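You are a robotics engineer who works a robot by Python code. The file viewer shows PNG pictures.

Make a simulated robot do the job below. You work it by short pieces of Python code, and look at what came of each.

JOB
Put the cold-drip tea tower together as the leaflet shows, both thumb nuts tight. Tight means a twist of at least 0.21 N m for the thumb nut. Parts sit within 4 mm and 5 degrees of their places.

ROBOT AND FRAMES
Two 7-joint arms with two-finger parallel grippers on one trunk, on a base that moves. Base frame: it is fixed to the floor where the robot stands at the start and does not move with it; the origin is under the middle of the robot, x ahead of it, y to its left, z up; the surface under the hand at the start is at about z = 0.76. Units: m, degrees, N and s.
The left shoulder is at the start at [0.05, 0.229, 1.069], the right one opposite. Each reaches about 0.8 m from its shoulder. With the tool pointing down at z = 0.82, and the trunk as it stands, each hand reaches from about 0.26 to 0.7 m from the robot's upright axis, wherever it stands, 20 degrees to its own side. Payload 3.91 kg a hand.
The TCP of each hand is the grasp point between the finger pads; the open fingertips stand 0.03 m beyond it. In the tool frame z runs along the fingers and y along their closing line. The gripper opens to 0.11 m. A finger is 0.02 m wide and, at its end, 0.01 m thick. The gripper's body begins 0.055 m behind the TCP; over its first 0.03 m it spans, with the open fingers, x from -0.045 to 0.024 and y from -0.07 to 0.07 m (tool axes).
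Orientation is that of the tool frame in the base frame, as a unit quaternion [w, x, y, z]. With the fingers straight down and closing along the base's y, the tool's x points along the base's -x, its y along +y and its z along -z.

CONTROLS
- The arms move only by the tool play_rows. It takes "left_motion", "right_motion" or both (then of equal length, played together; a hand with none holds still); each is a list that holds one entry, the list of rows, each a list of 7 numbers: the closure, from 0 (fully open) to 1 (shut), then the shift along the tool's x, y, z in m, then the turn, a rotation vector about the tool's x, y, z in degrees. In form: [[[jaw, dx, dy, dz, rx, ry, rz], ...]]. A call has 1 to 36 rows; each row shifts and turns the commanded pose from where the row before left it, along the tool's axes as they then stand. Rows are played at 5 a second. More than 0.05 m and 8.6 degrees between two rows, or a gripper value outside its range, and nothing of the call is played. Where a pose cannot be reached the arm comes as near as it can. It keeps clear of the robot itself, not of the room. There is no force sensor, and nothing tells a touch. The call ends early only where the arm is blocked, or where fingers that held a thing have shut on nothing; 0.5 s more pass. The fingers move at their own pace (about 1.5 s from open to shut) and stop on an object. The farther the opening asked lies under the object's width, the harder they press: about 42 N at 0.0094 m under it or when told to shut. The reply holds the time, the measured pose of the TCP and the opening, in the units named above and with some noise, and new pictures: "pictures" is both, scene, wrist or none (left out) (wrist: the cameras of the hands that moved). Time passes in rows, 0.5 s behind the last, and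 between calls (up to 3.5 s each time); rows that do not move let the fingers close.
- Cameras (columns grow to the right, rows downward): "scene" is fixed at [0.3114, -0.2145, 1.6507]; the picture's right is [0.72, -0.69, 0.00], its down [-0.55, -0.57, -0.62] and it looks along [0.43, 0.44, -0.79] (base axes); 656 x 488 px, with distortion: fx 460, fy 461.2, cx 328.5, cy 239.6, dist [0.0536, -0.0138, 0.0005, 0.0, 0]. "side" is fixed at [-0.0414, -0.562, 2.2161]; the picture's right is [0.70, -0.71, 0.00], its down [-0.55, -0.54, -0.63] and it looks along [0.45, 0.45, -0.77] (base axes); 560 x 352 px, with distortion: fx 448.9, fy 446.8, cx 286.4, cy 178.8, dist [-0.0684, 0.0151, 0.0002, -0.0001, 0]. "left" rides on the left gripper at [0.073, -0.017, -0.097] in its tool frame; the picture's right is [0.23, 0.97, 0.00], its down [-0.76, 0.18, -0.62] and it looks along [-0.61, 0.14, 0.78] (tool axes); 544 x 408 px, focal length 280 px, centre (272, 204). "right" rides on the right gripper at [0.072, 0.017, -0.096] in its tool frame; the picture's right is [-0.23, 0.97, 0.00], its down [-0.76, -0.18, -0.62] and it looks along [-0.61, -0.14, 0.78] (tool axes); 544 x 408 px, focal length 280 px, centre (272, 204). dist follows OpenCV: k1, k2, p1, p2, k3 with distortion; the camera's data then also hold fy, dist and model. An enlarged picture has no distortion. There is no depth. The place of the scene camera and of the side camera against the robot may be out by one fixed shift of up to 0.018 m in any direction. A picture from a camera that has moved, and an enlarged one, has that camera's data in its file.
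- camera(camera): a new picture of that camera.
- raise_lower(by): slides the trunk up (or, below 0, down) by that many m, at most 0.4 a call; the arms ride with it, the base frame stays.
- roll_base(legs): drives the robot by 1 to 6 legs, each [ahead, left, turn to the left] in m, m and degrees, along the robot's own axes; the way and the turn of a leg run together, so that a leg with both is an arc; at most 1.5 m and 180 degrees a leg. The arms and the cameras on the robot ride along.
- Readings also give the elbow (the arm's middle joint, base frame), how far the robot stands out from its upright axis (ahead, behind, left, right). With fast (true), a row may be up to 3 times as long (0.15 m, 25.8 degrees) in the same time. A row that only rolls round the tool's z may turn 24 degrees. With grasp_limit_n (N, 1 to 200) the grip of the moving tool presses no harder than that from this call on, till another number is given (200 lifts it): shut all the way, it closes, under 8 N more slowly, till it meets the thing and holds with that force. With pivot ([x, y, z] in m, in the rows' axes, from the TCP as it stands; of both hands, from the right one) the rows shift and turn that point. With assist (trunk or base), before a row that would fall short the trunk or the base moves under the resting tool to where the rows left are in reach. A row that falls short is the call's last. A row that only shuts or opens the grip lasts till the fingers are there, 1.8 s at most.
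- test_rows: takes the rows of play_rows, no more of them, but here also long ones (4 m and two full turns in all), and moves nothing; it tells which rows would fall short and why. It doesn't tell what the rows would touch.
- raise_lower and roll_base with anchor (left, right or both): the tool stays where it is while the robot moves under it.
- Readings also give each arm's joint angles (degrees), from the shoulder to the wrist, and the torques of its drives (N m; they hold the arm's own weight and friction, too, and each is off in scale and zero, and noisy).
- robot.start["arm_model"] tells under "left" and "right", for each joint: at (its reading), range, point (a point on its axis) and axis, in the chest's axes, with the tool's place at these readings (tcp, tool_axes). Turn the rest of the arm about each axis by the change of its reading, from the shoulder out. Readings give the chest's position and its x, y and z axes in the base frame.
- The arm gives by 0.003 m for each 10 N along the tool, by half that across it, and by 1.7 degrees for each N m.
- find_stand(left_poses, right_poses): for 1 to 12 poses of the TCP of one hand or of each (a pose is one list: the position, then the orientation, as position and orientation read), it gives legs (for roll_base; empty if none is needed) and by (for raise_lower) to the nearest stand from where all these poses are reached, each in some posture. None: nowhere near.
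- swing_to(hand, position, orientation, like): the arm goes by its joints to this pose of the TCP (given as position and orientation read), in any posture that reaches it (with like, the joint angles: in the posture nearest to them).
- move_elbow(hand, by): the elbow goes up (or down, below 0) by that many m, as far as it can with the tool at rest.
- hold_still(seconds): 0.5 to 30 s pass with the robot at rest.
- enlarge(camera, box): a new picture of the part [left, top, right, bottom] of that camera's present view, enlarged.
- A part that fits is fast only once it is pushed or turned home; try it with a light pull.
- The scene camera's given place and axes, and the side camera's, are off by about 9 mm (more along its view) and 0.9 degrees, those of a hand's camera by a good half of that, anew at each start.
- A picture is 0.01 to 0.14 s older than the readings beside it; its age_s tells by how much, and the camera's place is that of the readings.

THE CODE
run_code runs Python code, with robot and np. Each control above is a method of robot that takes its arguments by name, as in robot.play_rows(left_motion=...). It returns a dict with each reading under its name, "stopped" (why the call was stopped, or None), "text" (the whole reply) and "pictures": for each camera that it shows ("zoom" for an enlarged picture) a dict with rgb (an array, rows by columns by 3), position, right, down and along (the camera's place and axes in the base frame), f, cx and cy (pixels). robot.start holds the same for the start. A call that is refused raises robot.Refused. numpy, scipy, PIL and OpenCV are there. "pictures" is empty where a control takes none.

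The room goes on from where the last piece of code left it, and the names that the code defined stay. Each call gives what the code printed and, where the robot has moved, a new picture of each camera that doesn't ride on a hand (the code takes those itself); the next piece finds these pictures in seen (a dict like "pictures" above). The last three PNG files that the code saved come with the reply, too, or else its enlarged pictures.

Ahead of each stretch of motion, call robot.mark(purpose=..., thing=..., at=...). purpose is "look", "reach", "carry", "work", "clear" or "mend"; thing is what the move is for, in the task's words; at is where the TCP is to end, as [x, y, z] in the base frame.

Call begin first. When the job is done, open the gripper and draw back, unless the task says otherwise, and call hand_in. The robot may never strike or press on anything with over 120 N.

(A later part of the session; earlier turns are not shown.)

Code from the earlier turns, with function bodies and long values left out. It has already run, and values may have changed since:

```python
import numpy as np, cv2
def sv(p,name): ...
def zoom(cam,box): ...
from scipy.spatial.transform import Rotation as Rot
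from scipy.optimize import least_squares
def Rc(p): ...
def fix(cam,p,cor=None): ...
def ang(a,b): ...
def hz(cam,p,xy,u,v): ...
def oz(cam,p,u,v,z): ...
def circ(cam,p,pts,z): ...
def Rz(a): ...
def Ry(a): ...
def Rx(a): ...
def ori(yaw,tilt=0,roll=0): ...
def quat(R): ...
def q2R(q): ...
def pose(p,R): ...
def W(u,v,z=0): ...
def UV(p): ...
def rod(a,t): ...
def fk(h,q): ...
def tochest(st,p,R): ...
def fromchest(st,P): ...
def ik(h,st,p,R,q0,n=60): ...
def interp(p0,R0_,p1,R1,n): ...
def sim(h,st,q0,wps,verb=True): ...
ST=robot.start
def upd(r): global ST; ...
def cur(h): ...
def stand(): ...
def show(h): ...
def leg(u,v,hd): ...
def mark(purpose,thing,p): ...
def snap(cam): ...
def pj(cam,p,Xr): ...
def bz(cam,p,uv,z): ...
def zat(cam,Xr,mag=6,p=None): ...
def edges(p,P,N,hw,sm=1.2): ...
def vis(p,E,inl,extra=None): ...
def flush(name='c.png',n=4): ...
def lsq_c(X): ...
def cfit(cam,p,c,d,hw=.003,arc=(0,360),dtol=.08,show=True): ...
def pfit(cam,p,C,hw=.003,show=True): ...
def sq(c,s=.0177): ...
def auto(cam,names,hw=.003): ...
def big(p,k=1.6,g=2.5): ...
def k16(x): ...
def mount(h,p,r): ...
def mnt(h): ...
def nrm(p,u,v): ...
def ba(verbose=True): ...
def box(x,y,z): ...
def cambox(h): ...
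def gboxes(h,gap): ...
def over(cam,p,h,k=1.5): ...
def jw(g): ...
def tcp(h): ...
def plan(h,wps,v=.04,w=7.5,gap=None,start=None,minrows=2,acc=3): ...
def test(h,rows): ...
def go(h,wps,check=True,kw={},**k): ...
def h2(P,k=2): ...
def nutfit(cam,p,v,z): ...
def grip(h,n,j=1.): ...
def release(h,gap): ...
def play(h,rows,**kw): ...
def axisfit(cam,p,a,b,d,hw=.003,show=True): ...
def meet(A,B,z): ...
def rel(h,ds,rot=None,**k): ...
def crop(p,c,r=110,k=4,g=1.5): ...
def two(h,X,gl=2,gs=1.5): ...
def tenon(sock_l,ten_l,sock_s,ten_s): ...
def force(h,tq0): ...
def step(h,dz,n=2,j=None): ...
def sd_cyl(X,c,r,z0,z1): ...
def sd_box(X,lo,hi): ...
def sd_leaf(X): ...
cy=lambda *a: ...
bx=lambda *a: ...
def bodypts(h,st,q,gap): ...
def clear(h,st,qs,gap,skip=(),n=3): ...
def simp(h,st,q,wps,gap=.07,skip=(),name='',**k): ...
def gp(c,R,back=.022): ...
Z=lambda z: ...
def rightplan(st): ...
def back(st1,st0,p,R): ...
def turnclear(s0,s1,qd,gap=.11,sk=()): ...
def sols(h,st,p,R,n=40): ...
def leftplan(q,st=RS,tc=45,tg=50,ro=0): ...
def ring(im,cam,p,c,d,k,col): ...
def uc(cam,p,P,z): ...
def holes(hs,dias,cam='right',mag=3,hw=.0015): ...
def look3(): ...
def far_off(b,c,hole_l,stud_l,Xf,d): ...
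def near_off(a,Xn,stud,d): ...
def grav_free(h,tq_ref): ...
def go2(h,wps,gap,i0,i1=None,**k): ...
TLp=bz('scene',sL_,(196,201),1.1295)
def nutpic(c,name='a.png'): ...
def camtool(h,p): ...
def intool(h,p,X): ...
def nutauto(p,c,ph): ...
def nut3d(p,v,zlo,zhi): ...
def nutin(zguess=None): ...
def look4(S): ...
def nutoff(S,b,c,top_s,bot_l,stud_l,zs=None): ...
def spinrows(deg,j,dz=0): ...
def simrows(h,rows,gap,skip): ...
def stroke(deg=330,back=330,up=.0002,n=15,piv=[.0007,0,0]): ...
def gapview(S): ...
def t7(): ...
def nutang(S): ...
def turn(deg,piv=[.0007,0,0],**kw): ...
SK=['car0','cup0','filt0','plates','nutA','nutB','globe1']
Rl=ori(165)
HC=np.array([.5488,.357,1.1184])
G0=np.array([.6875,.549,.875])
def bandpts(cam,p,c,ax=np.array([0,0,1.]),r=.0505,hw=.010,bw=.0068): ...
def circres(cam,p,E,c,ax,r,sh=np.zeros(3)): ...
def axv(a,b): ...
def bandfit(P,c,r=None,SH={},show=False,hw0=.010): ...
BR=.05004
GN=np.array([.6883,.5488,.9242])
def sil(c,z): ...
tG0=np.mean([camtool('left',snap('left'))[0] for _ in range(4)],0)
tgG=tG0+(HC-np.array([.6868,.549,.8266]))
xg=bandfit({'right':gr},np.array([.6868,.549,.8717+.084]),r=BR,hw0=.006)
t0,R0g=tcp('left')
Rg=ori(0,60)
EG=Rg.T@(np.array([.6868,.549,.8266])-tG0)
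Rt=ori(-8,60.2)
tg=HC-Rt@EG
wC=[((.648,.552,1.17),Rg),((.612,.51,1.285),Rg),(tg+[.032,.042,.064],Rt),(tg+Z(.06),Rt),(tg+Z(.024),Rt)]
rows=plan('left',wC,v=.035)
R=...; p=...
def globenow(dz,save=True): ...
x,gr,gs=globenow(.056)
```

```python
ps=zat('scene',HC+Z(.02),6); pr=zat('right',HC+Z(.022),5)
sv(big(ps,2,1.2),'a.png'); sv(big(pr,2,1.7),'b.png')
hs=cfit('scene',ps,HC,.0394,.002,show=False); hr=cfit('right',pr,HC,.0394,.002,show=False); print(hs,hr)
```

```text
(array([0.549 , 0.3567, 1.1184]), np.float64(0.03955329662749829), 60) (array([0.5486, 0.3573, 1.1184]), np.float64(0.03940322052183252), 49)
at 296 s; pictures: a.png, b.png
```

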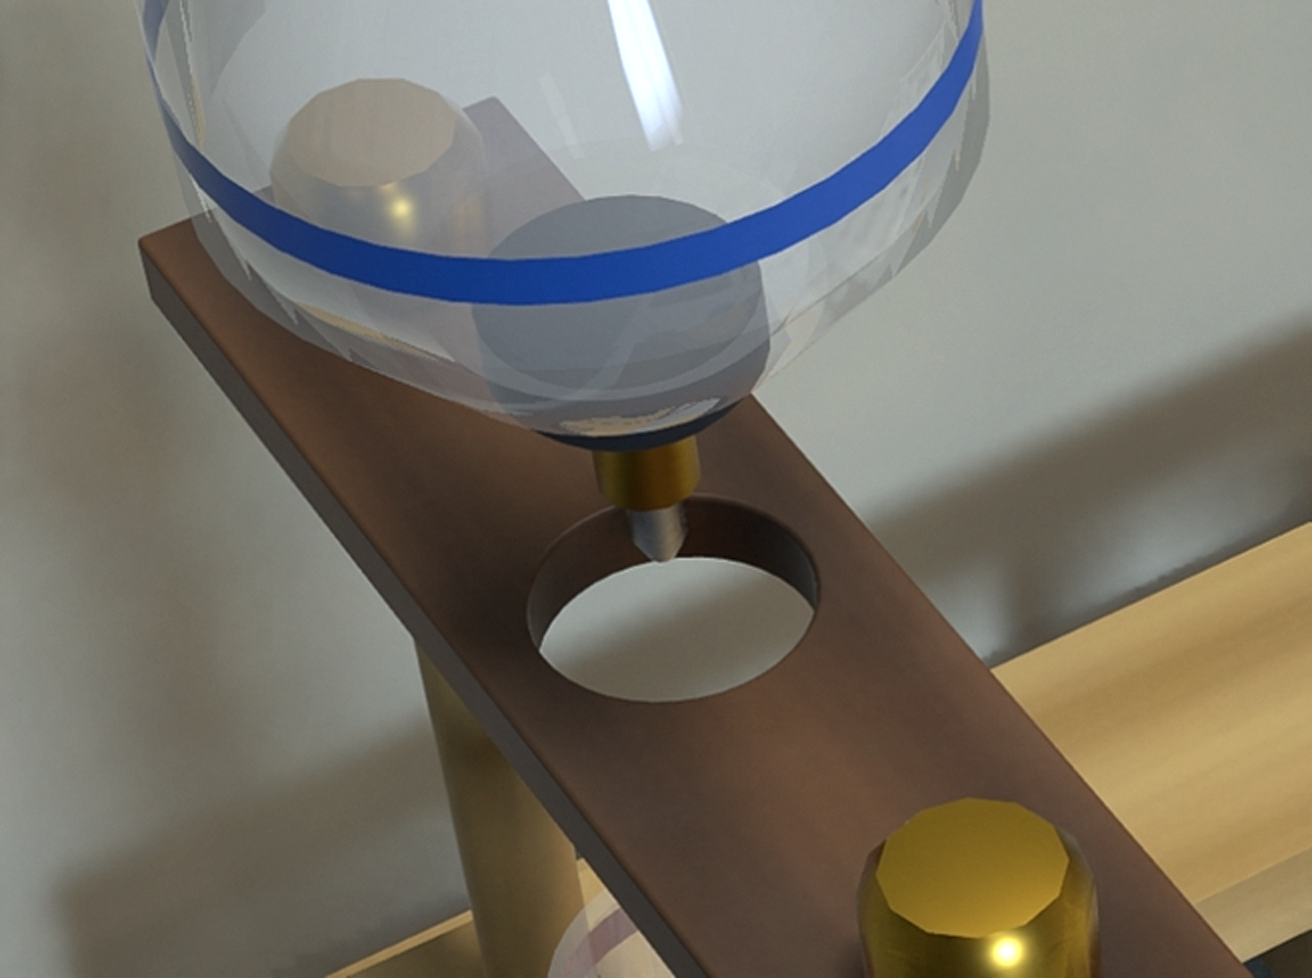

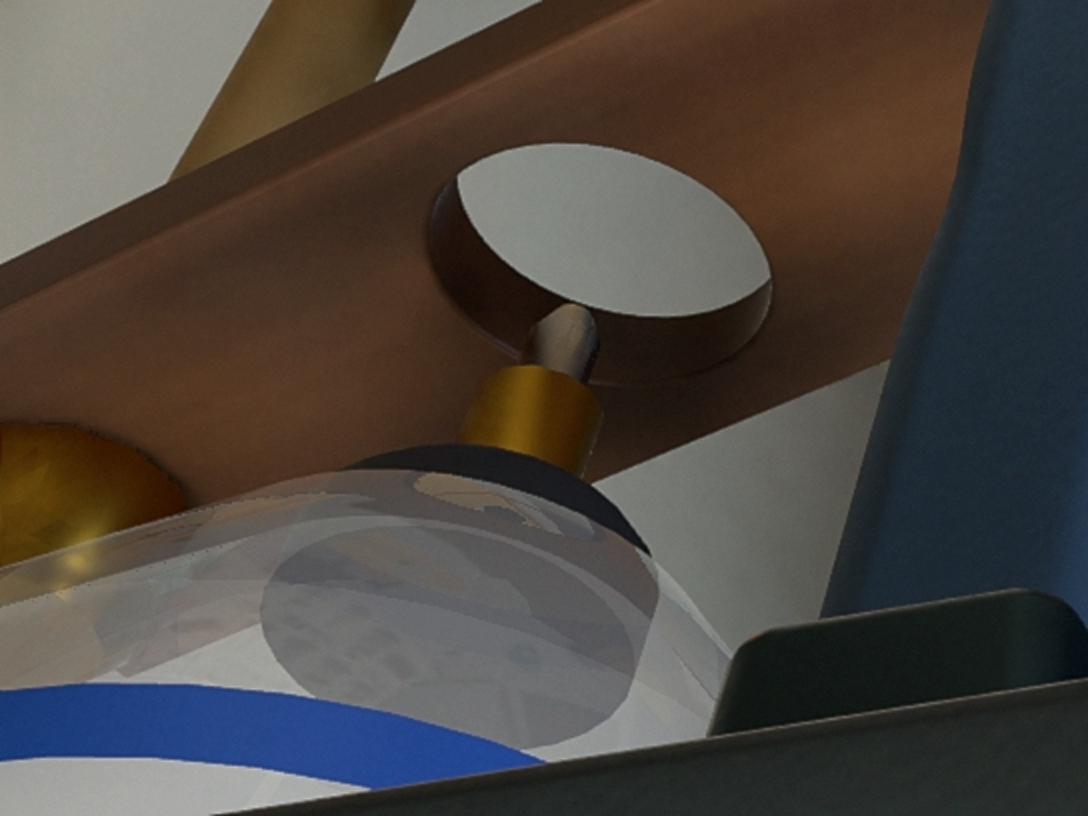

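```python
SH={'scene':hs[0]-HC,'right':hr[0]-HC}; PP={'scene':ps,'right':pr}
s=least_squares(lambda x:np.r_[pj('scene',ps,x+SH['scene'])-h2([(663,555)],2)[0],pj('right',pr,x+SH['right'])-h2([(571,310)],2)[0]],HC+Z(.01),x_scale=.001); print('tip',((s.x-HC)*1000).round(2),s.fun.round(1))
def circ2(E,c,r,ax=axv(-.7,-.2)):
    s=least_squares(lambda y:np.concatenate([circres(k,PP[k],h2(E[k],2),y[:3],ax,y[3],SH[k]) for k in E]),np.r_[c,r],x_scale=.001,loss='soft_l1'); return ((s.x[:3]-HC)*1000).round(2),round(s.x[3]*2000,2),abs(s.fun).max().round(1)
print('top',circ2({'scene':[(474,310),(490,255),(540,215),(590,199),(640,195),(690,205),(725,222),(761,285)],'right':[(261,610),(275,567),(320,537),(390,526),(470,535),(545,562),(605,610),(631,665),(610,720),(545,746),(315,697),(275,655)]},HC+Z(.054),.019))
print('bot',circ2({'scene':[(540,433),(580,447),(620,451),(660,446),(700,431),(735,407),(769,345),(490,385)],'right':[(350,465),(390,449),(440,444),(500,449),(550,463),(590,483),(625,515),(650,552),(657,590)]},HC+Z(.042),.019))
x=bandfit({'scene':gs,'right':pr},HC+Z(.099),r=BR,SH=SH,hw0=.004); print(((x[:3]-HC)*1000).round(2))
```

```text
tip [0.29 1.71 6.28] [-0.1 -0.2  0.1 -0.1]
top (array([-0.33,  1.26, 53.1 ]), np.float64(36.66), np.float64(2.8))
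bot (array([-0.18,  1.  , 42.33]), np.float64(35.95), np.float64(1.6))
band [0.5475 0.3572 1.2177] tilt [-0.68 -0.18] r 0.05004 {'scene': 69, 'right': 0} med res 0.08
[-1.3   0.18 99.29]
at 296 s; pictures: none, as the robot has not moved
```

```python
rel('left',[[.0017,-.0005,-.0375]],rot=[-.3,.7,0],v=.015)
tq0=np.array(ST['left_joint torques'])
ps=zat('scene',HC+Z(.03),6); pr=zat('right',HC+Z(.022),3.2)
sv(big(ps,2,1.2),'a.png'); sv(big(pr,2,1.7),'b.png')
x,gr,gs=globenow(.016,False)
```

```text
t 297.1 stop None left p [0.5335 0.3604 1.2442] z [ 0.8589 -0.1221 -0.4974] yaw -7.95 gap 0.0578 
  q [42.2, -0.2, -21.7, 123.6, 32.8, -98.8, 4.3] tq [12.04, -2.45, 0.89, 3.74, -0.17, 1.37, 0.04] elbow [0.246 0.412 1.066] stand [ 0.168  0.071 37.7    1.282]
band [0.5491 0.358  1.1781] tilt [-0.14  0.09] r 0.05004 {'right': 51} med res 0.14
band [0.5488 0.3561 1.1792] tilt [-0.16  0.18] r 0.05004 {'scene': 71} med res 0.13
band [0.5491 0.3571 1.1784] tilt [-0.27  0.04] r 0.05004 {'right': 51, 'scene': 70} med res 0.3
right plug end off mm [0.44 0.89 2.74]
scene plug end off mm [ 0.12 -1.05  3.78]
both plug end off mm [0.58 0.04 2.99]
at 297 s; pictures: scene, side, a.png, b.png
```

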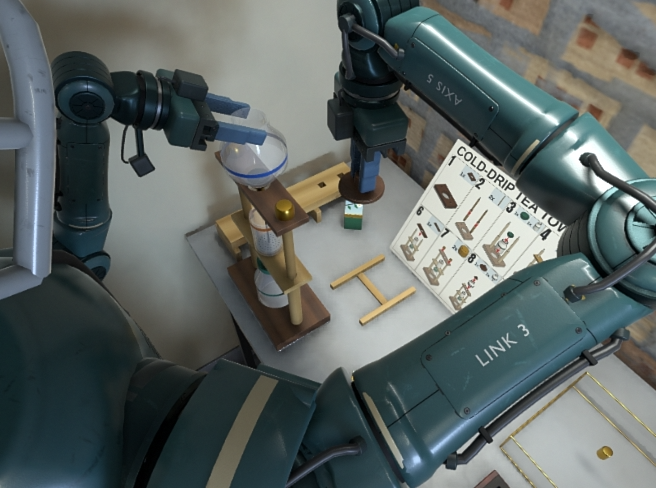

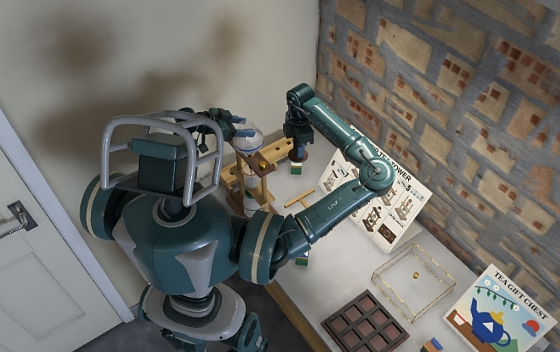

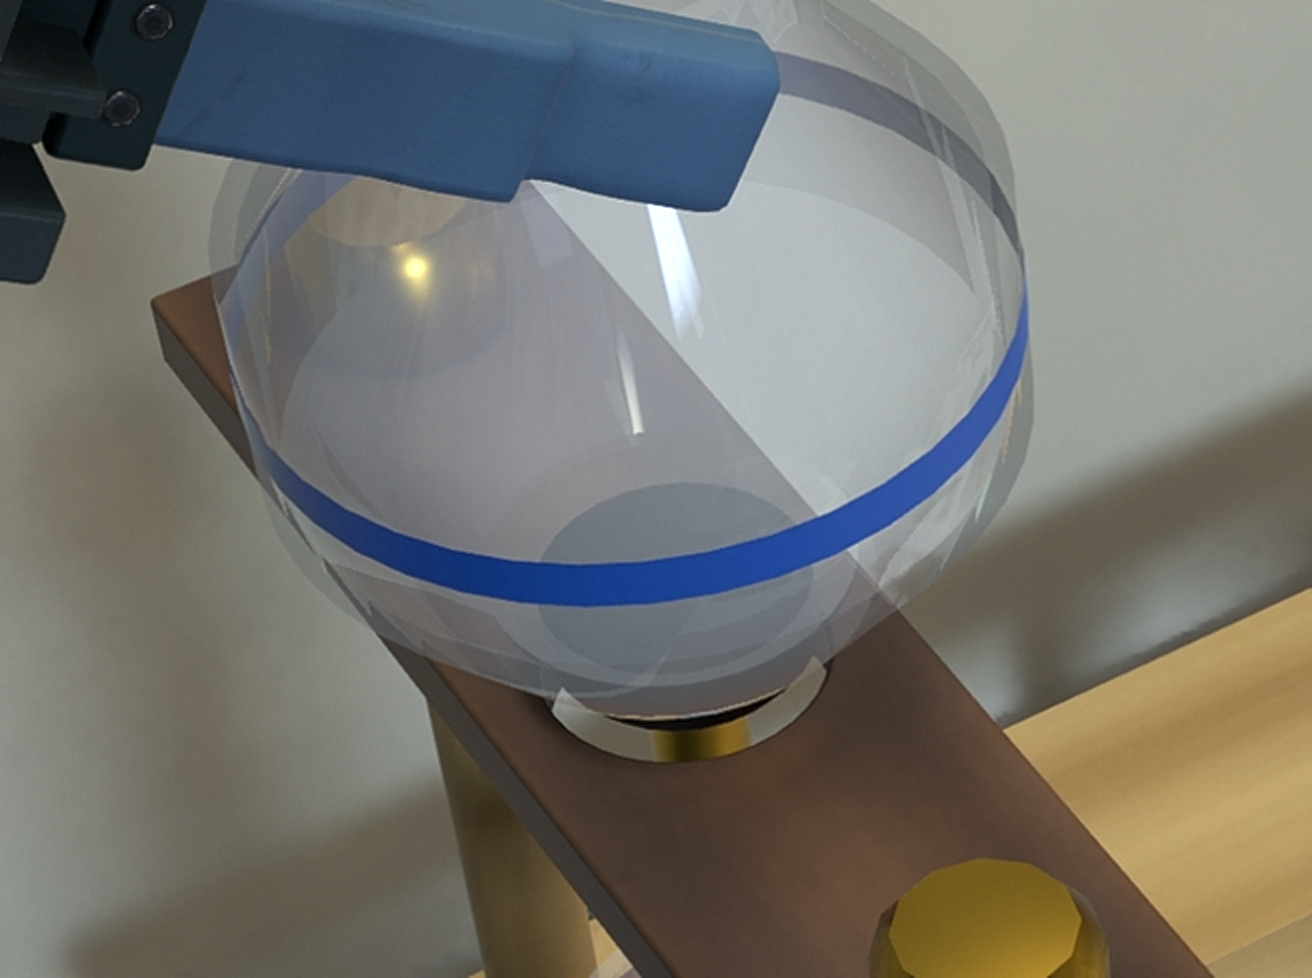

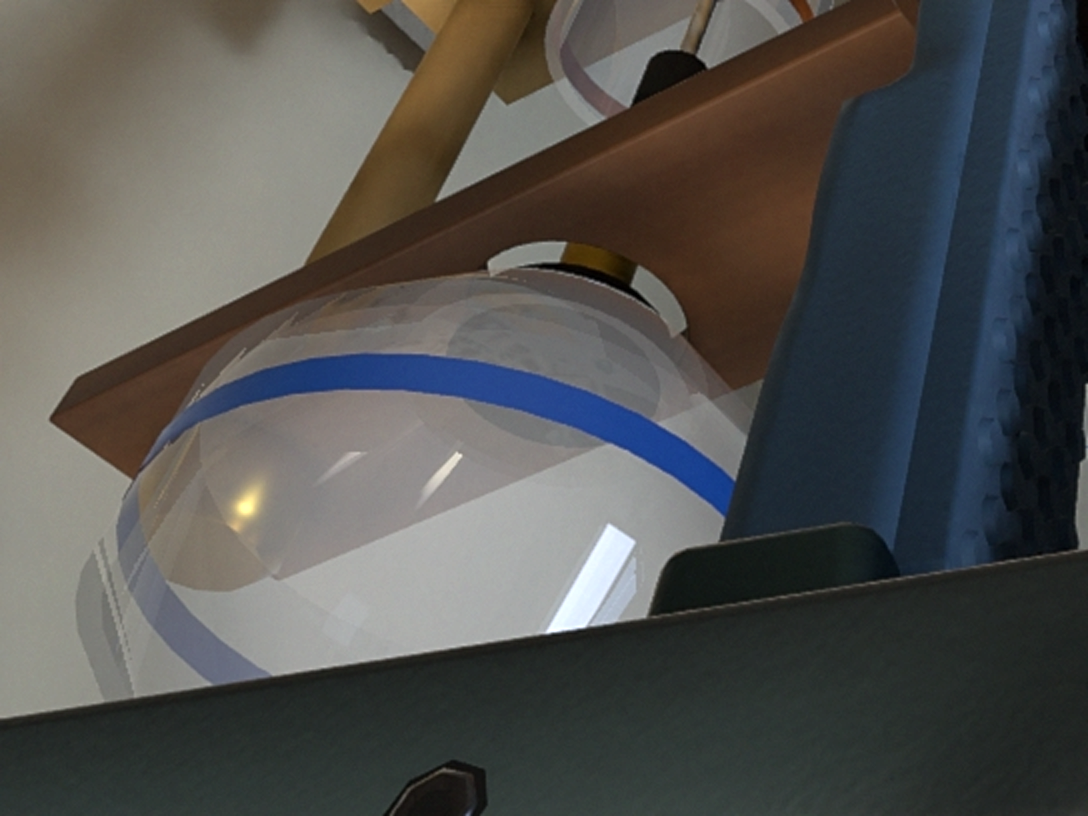

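```python
rel('left',[[-.0003,0,-.004],[-.0003,0,-.0152]],v=.005)
print(force('left',tq0))
x,gr,gs=globenow(.0,True)
```

```text
t 298.6 stop None left p [0.532  0.3597 1.2301] z [ 0.8589 -0.1221 -0.4974] yaw -7.95 gap 0.0578 
  q [39.6, 0.6, -22.4, 124.2, 32.1, -96.7, 3.5] tq [10.78, -1.97, 0.56, 3.3, -0.22, 1.2, 0.0] elbow [0.237 0.41  1.054] stand [ 0.168  0.071 37.7    1.282]
[ 0.9  0.1 -1.8]
band [0.5497 0.3555 1.1653] tilt [0.01 0.41] r 0.05004 {'right': 59} med res 0.12
band [0.5486 0.3553 1.165 ] tilt [-0.17  0.18] r 0.05004 {'scene': 75} med res 0.12
band [0.5489 0.3564 1.1641] tilt [-0.26 -0.06] r 0.05004 {'right': 59, 'scene': 75} med res 0.31
right plug end off mm [  0.87  -1.93 -10.06]
scene plug end off mm [ -0.07  -1.85 -10.43]
both plug end off mm [  0.39  -0.55 -11.27]
at 299 s; pictures: scene, side, a.png, b.png
```

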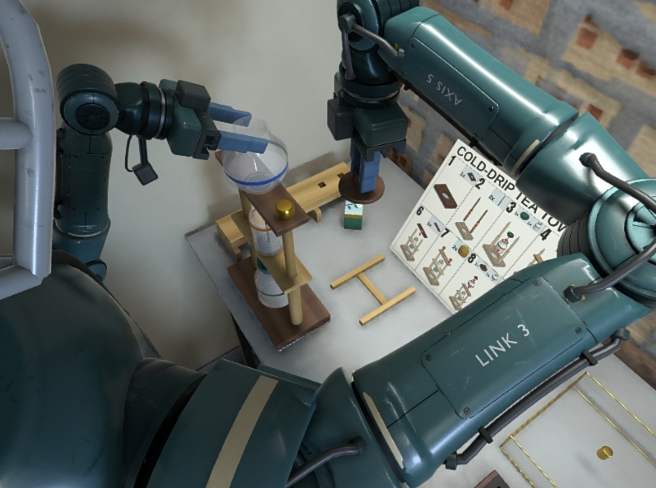

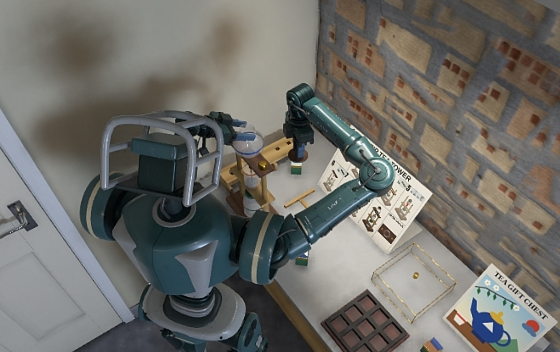

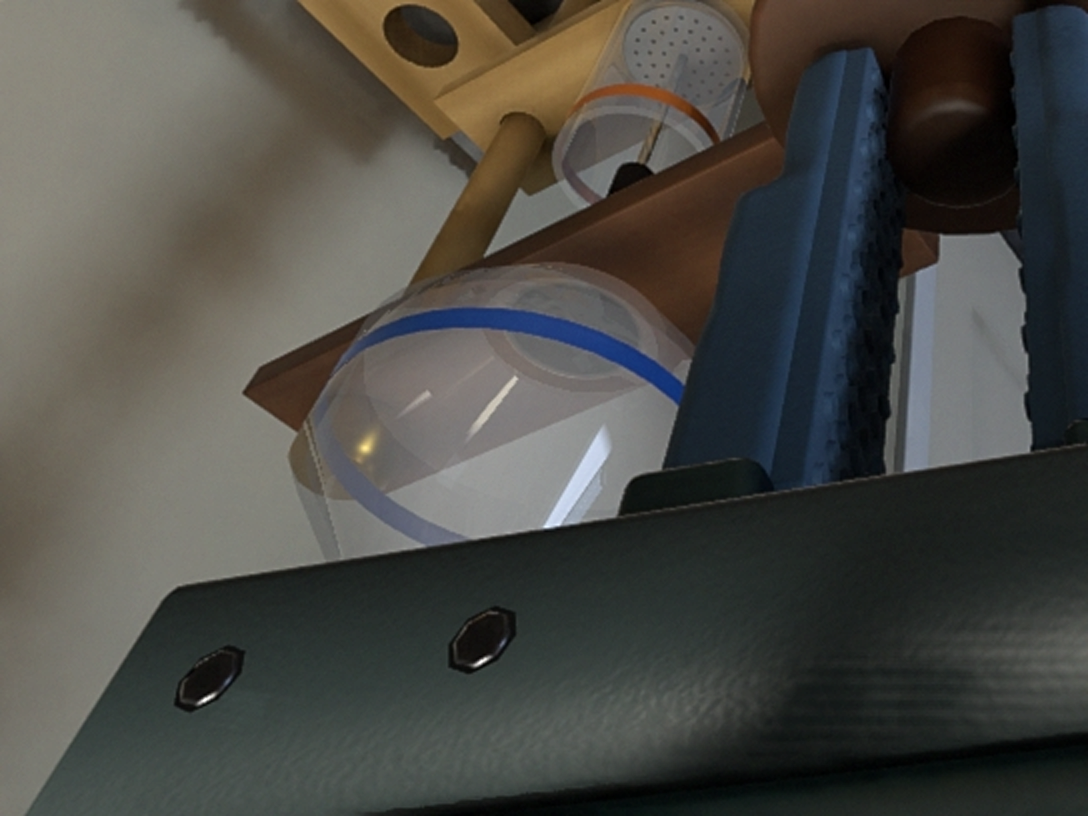

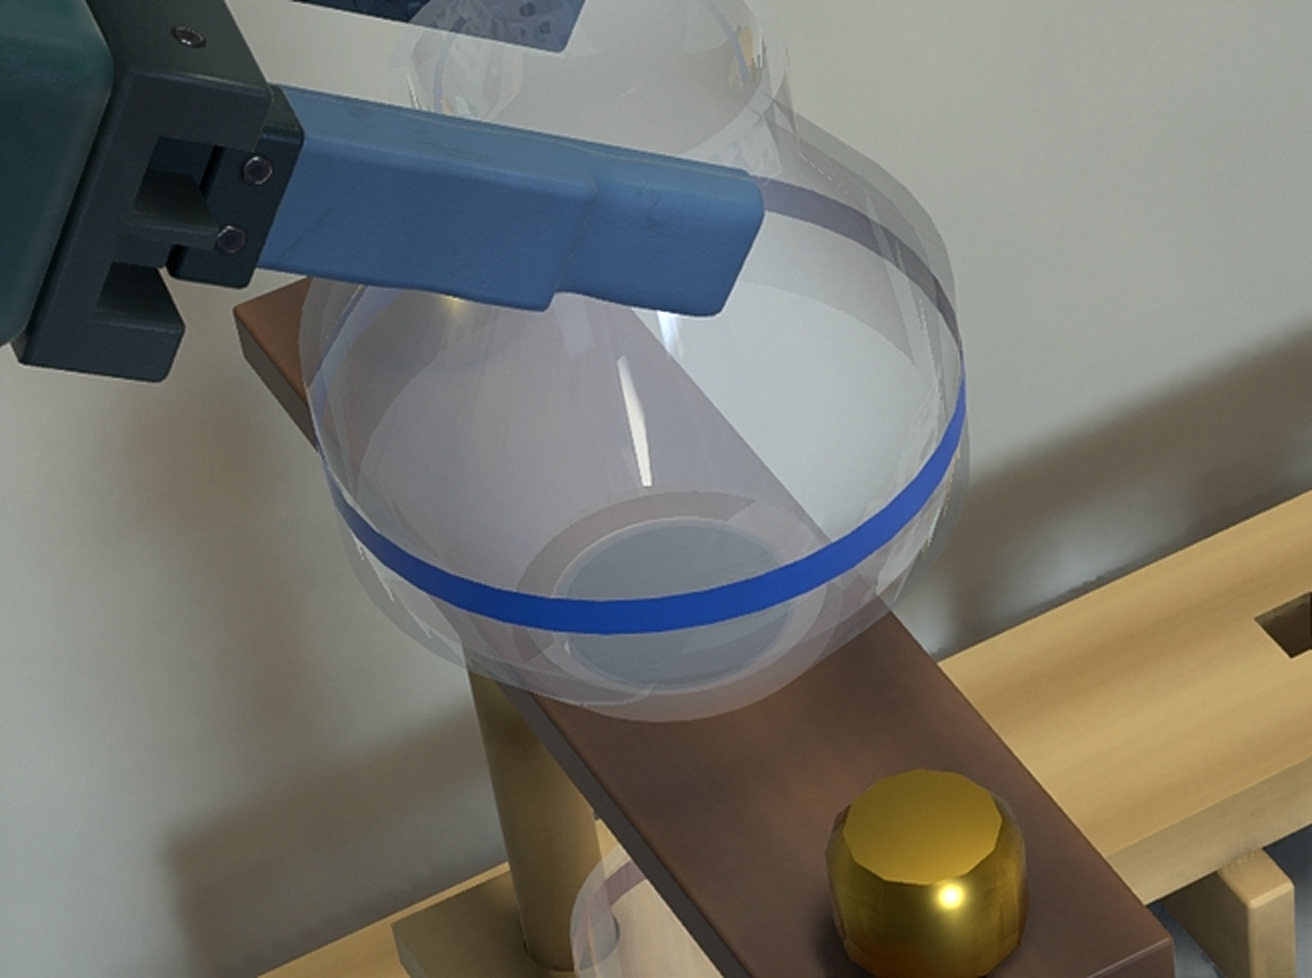

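```python
t0,R0g=tcp('left'); bk=-np.r_[R0g[:2,2],0]/np.linalg.norm(R0g[:2,2])
PK=np.array([.405,.44,1.215]); Rp=ori(-22,58)
wK=[(t0+.06*bk+Z(.004),R0g),(PK,Rp)]
simp('left',stand(),np.array(ST['left_joint angles']),wK,.08,SK+['globe0'],'back')
print(test('left',plan('left',wK))[:200])
step('left',-.0008)
mark('clear','globe',PK)
release('left',.08)
x,gr,gs=globenow(0,False)
t0,R0g=tcp('left'); wK[0]=(t0+.06*bk+Z(.004),R0g)
go('left',wK,v=.03)
sv(big(snap('left'),2,1.3),'a.png')
x,gr,gs=globenow(0,False)
NT=x[:3]+.062*axv(*x[3:5]); ps=zat('scene',NT,6); sv(big(ps,2,1.2),'b.png'); pl=zat('left',NT,4); sv(big(pl,2,1.3),'c.png'); print(NT,pj('scene',ps,NT)*2,pj('left',pl,NT)*2)
```

```text
back    n7 err 0.0000 [  31   14    6  131   68 -108  -13] elb [0.16 0.45 1.04] [(0.066, 'top', 'finger'), (0.08, 'postL', 'finger'), (0.08, 'postR', 'finger')]
every row is in reach
dz -0.0008 z 1.2298 F [-0.9  0.2 -2.3]
gap 0.0797 t 299.9
band [0.5494 0.356  1.1646] tilt [0.09 0.01] r 0.05004 {'right': 59} med res 0.1
band [0.5488 0.3556 1.1644] tilt [-0.14 -0.15] r 0.05004 {'scene': 74} med res 0.13
band [0.549  0.3562 1.164 ] tilt [-0.14 -0.27] r 0.05004 {'right': 58, 'scene': 75} med res 0.3
right plug end off mm [  0.51  -0.97 -10.82]
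scene plug end off mm [  0.18  -1.28 -10.98]
both plug end off mm [  0.32  -0.57 -11.41]
t 301.9 stop None left p [0.406  0.4395 1.2143] z [ 0.7841 -0.3199 -0.5319] yaw -22.21 gap 0.0797 
  q [30.6, 25.6, 0.2, 130.9, 73.7, -97.0, -9.5] tq [9.2, 2.72, 1.54, 2.58, 0.14, 0.69, 0.1] elbow [0.111 0.485 1.051] stand [ 0.168  0.071 37.7    1.282]
band [0.5496 0.3556 1.165 ] tilt [0.11 0.08] r 0.05004 {'right': 59} med res 0.11
band [0.5487 0.3552 1.1648] tilt [-0.1  -0.09] r 0.05004 {'scene': 87} med res 0.12
band [0.549  0.356  1.1641] tilt [-0.16 -0.18] r 0.05004 {'right': 59, 'scene': 88} med res 0.22
right plug end off mm [  0.66  -1.51 -10.42]
scene plug end off mm [ -0.02  -1.75 -10.59]
both plug end off mm [  0.34  -0.83 -11.32]
[0.5488 0.3558 1.2261] [652.7426 486.9849] [542.1656 408.7819]
at 302 s; pictures: scene, side, a.png, b.png, c.png
```

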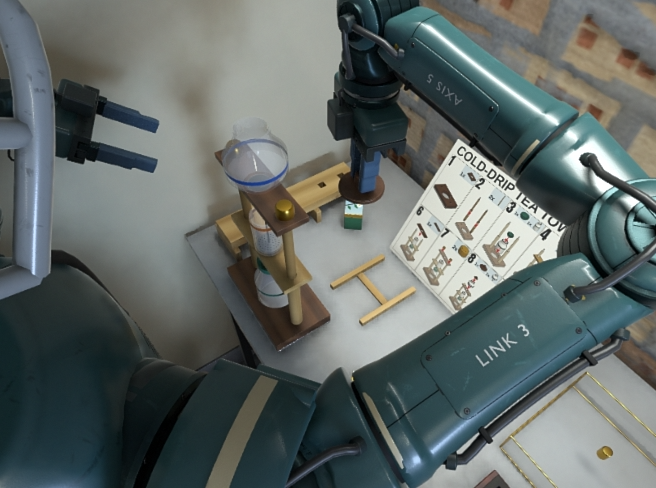

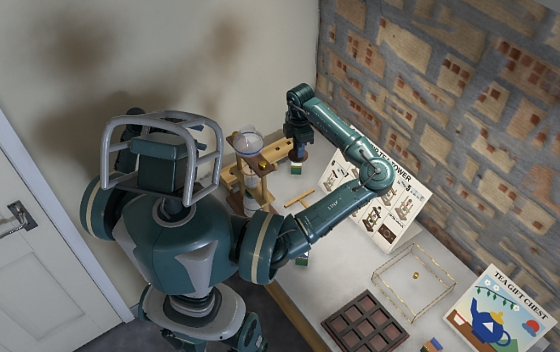

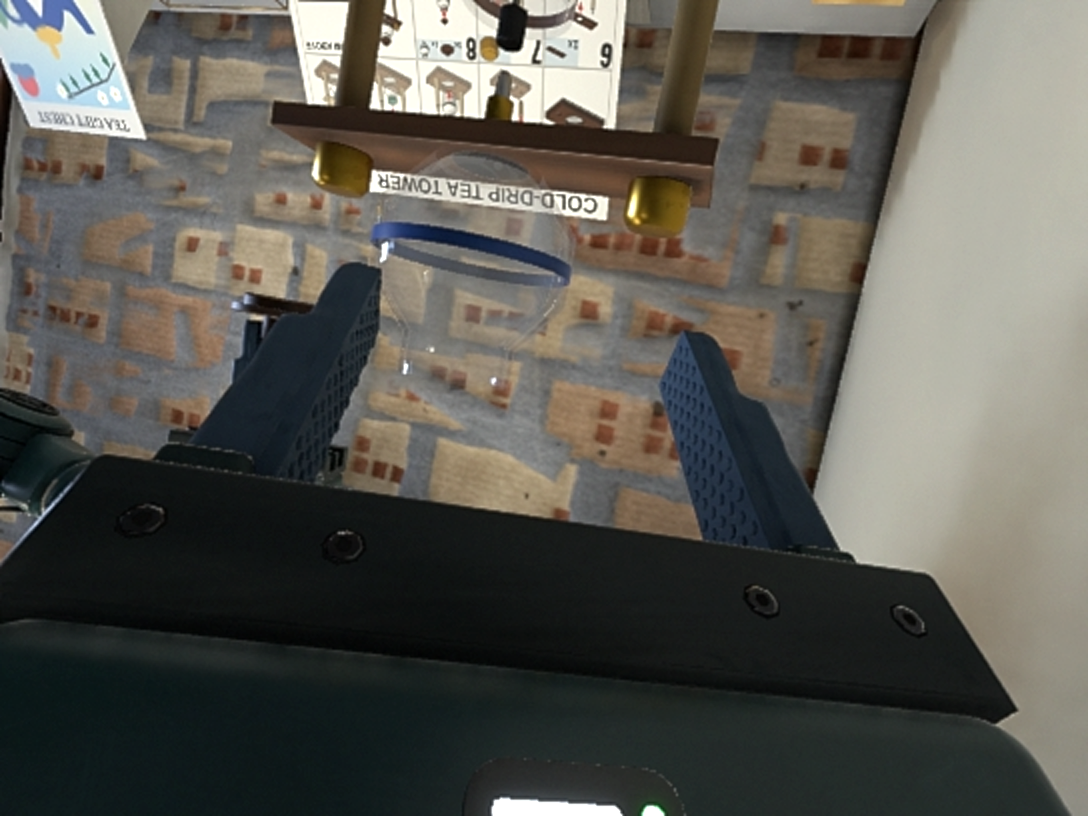

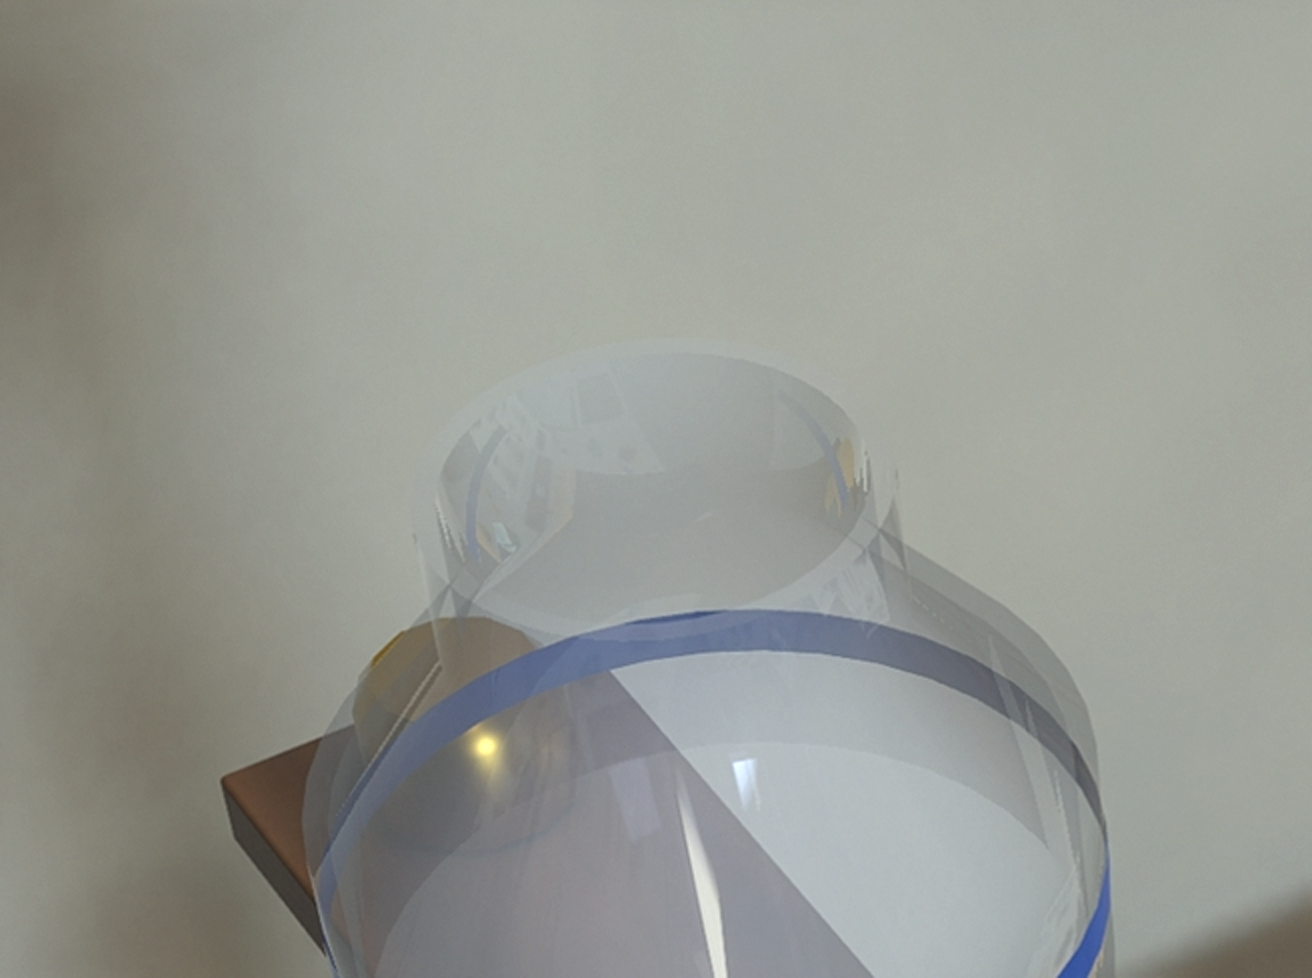

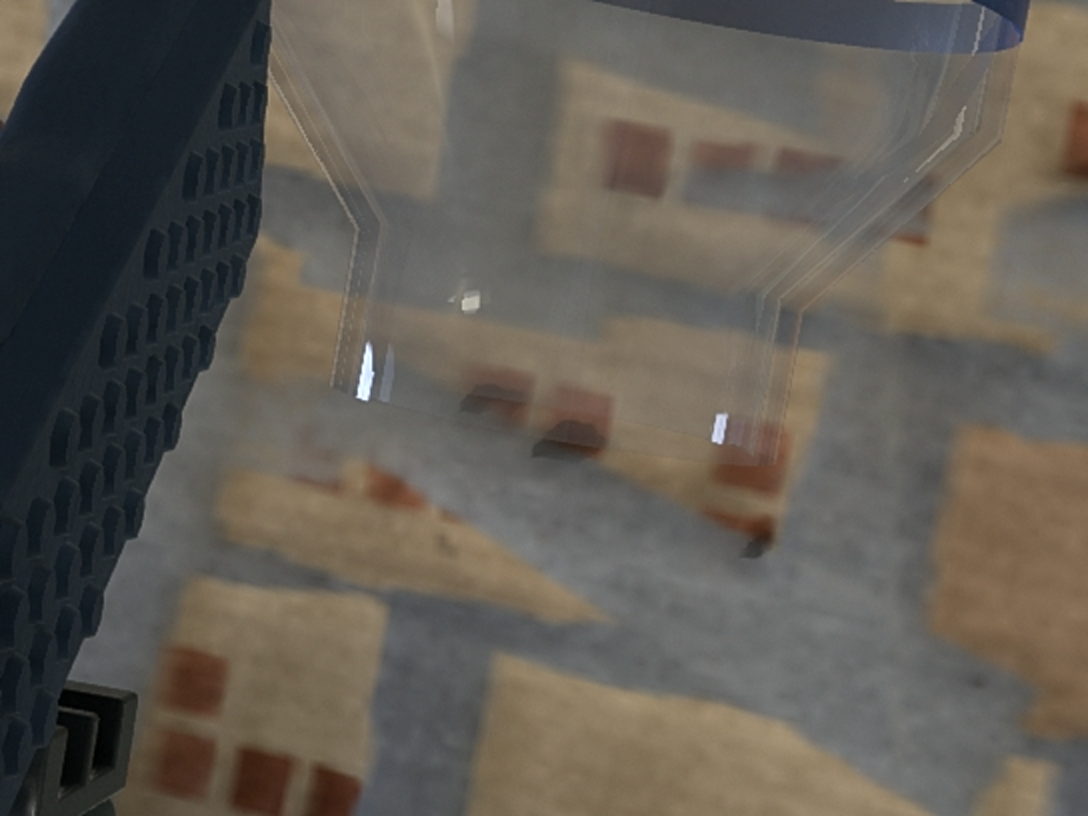

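```python
tgL=np.array([.549,.3563,1.2262+.0483])
wD=[((.592,.26,1.297),Rl),((.556,.342,1.30),Rl),(tgL+Z(.008),Rl)]
simp('right',stand(),np.array(ST['right_joint angles']),wD,.02,['car0','cup0','filt0','plates','nutA','nutB','lid0','globe0'],'top')
mark('carry','lid',tgL-Z(.008))
go('right',wD,v=.03)
def lookLid():
    ps=zat('scene',NT+Z(.005),6); sv(big(ps,2,1.2),'b.png'); pl=zat('left',NT+Z(.005),4); sv(big(pl,2,1.3),'c.png'); pr=zat('right',NT,2.2); sv(big(pr,2,1.6),'a.png'); return ps,pl,pr
ps,pl,pr=lookLid(); tq0=np.array(ST['right_joint torques'])
```

```text
top     n8 err 0.0001 [114  10 -90  72 -68 101 117] elb [0.59 0.07 1.41] [(0.052, 'globe1', 'finger'), (0.1, 'top', 'finger'), (0.122, 'postR', 'finger')]
t 304.3 stop None right p [0.5493 0.3568 1.281 ] z [ 0.0041  0.0018 -1.    ] yaw 165.04 gap 0.0185 
  q [113.8, 10.1, -89.8, 72.4, -69.0, 101.0, 117.1] tq [10.19, 1.56, 7.77, -2.37, -0.16, -0.21, 0.02] elbow [0.592 0.066 1.407] stand [ 0.168  0.071 37.7    1.282]
at 304 s; pictures: scene, side, b.png, c.png, a.png
```

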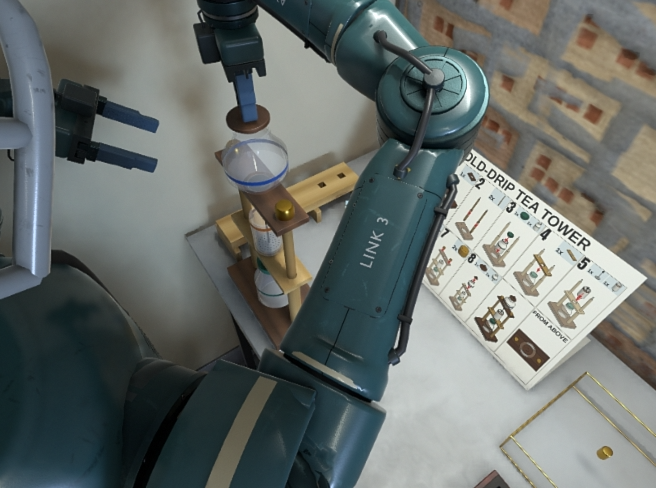

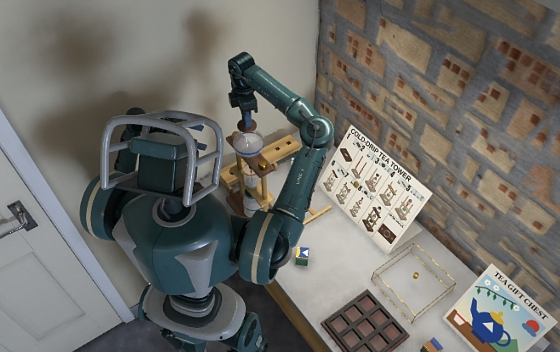

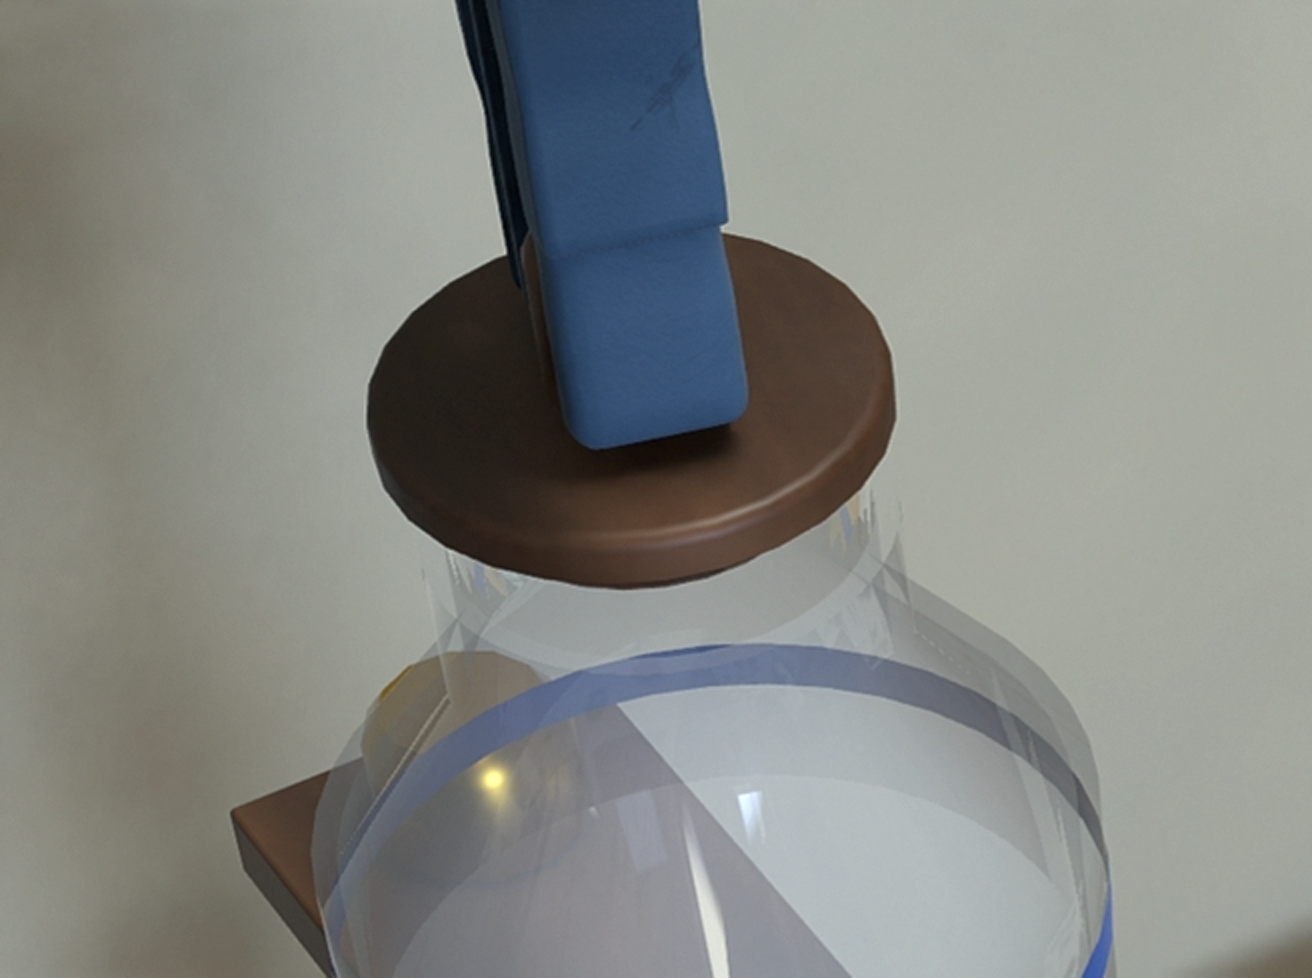

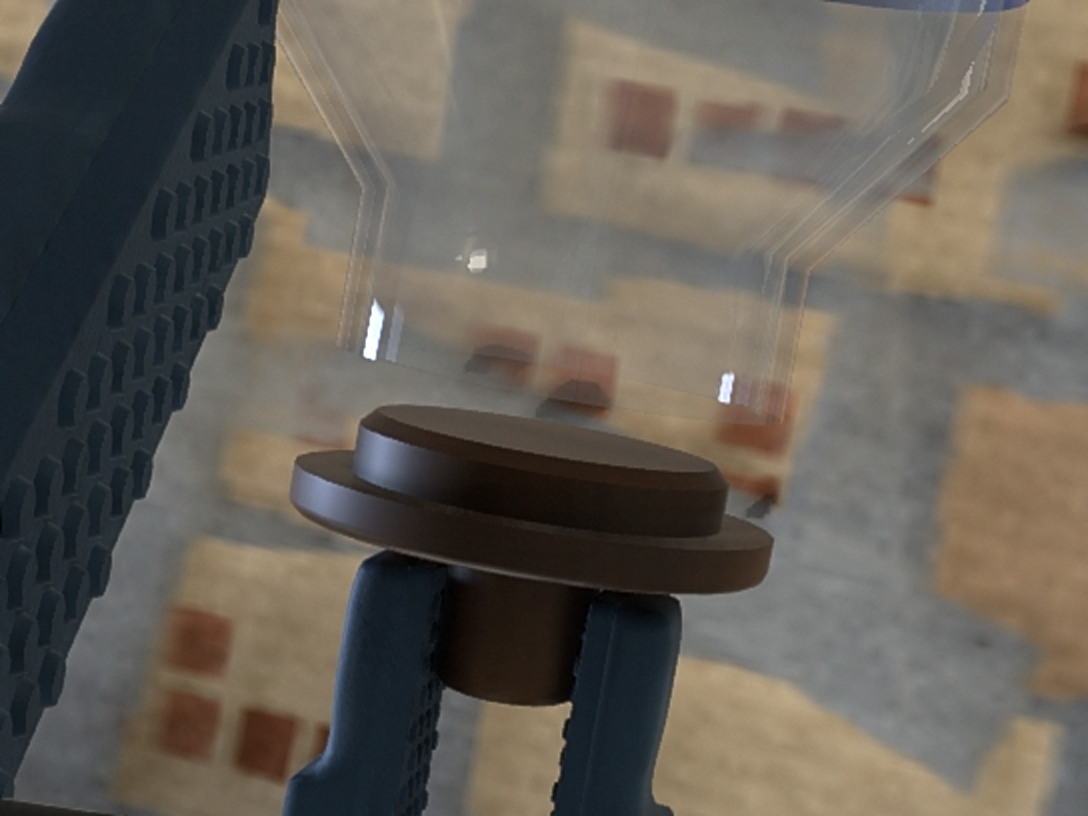

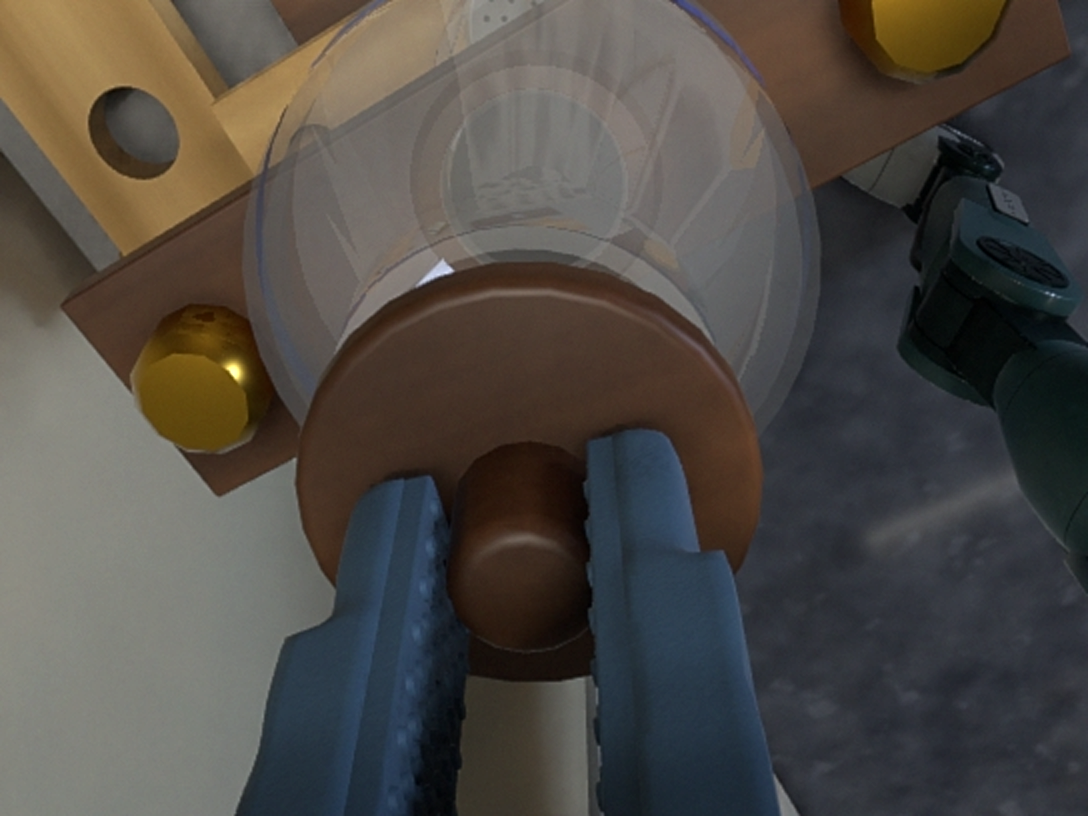

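```python
rel('right',[[.0003,.0006,-.005],[.0003,.0006,-.0152]],v=.005)
print(force('right',tq0)); ps,pl,pr=lookLid()
```

```text
t 305.7 stop None right p [0.5505 0.3577 1.2668] z [ 0.0041  0.0018 -1.    ] yaw 165.04 gap 0.0185 
  q [112.5, 10.5, -90.5, 73.8, -69.8, 99.5, 117.5] tq [10.21, 1.41, 7.79, -2.42, -0.15, -0.21, 0.02] elbow [0.594 0.068 1.404] stand [ 0.168  0.071 37.7    1.282]
[-0.1  0.   0. ]
at 306 s; pictures: scene, side, b.png, c.png, a.png
```

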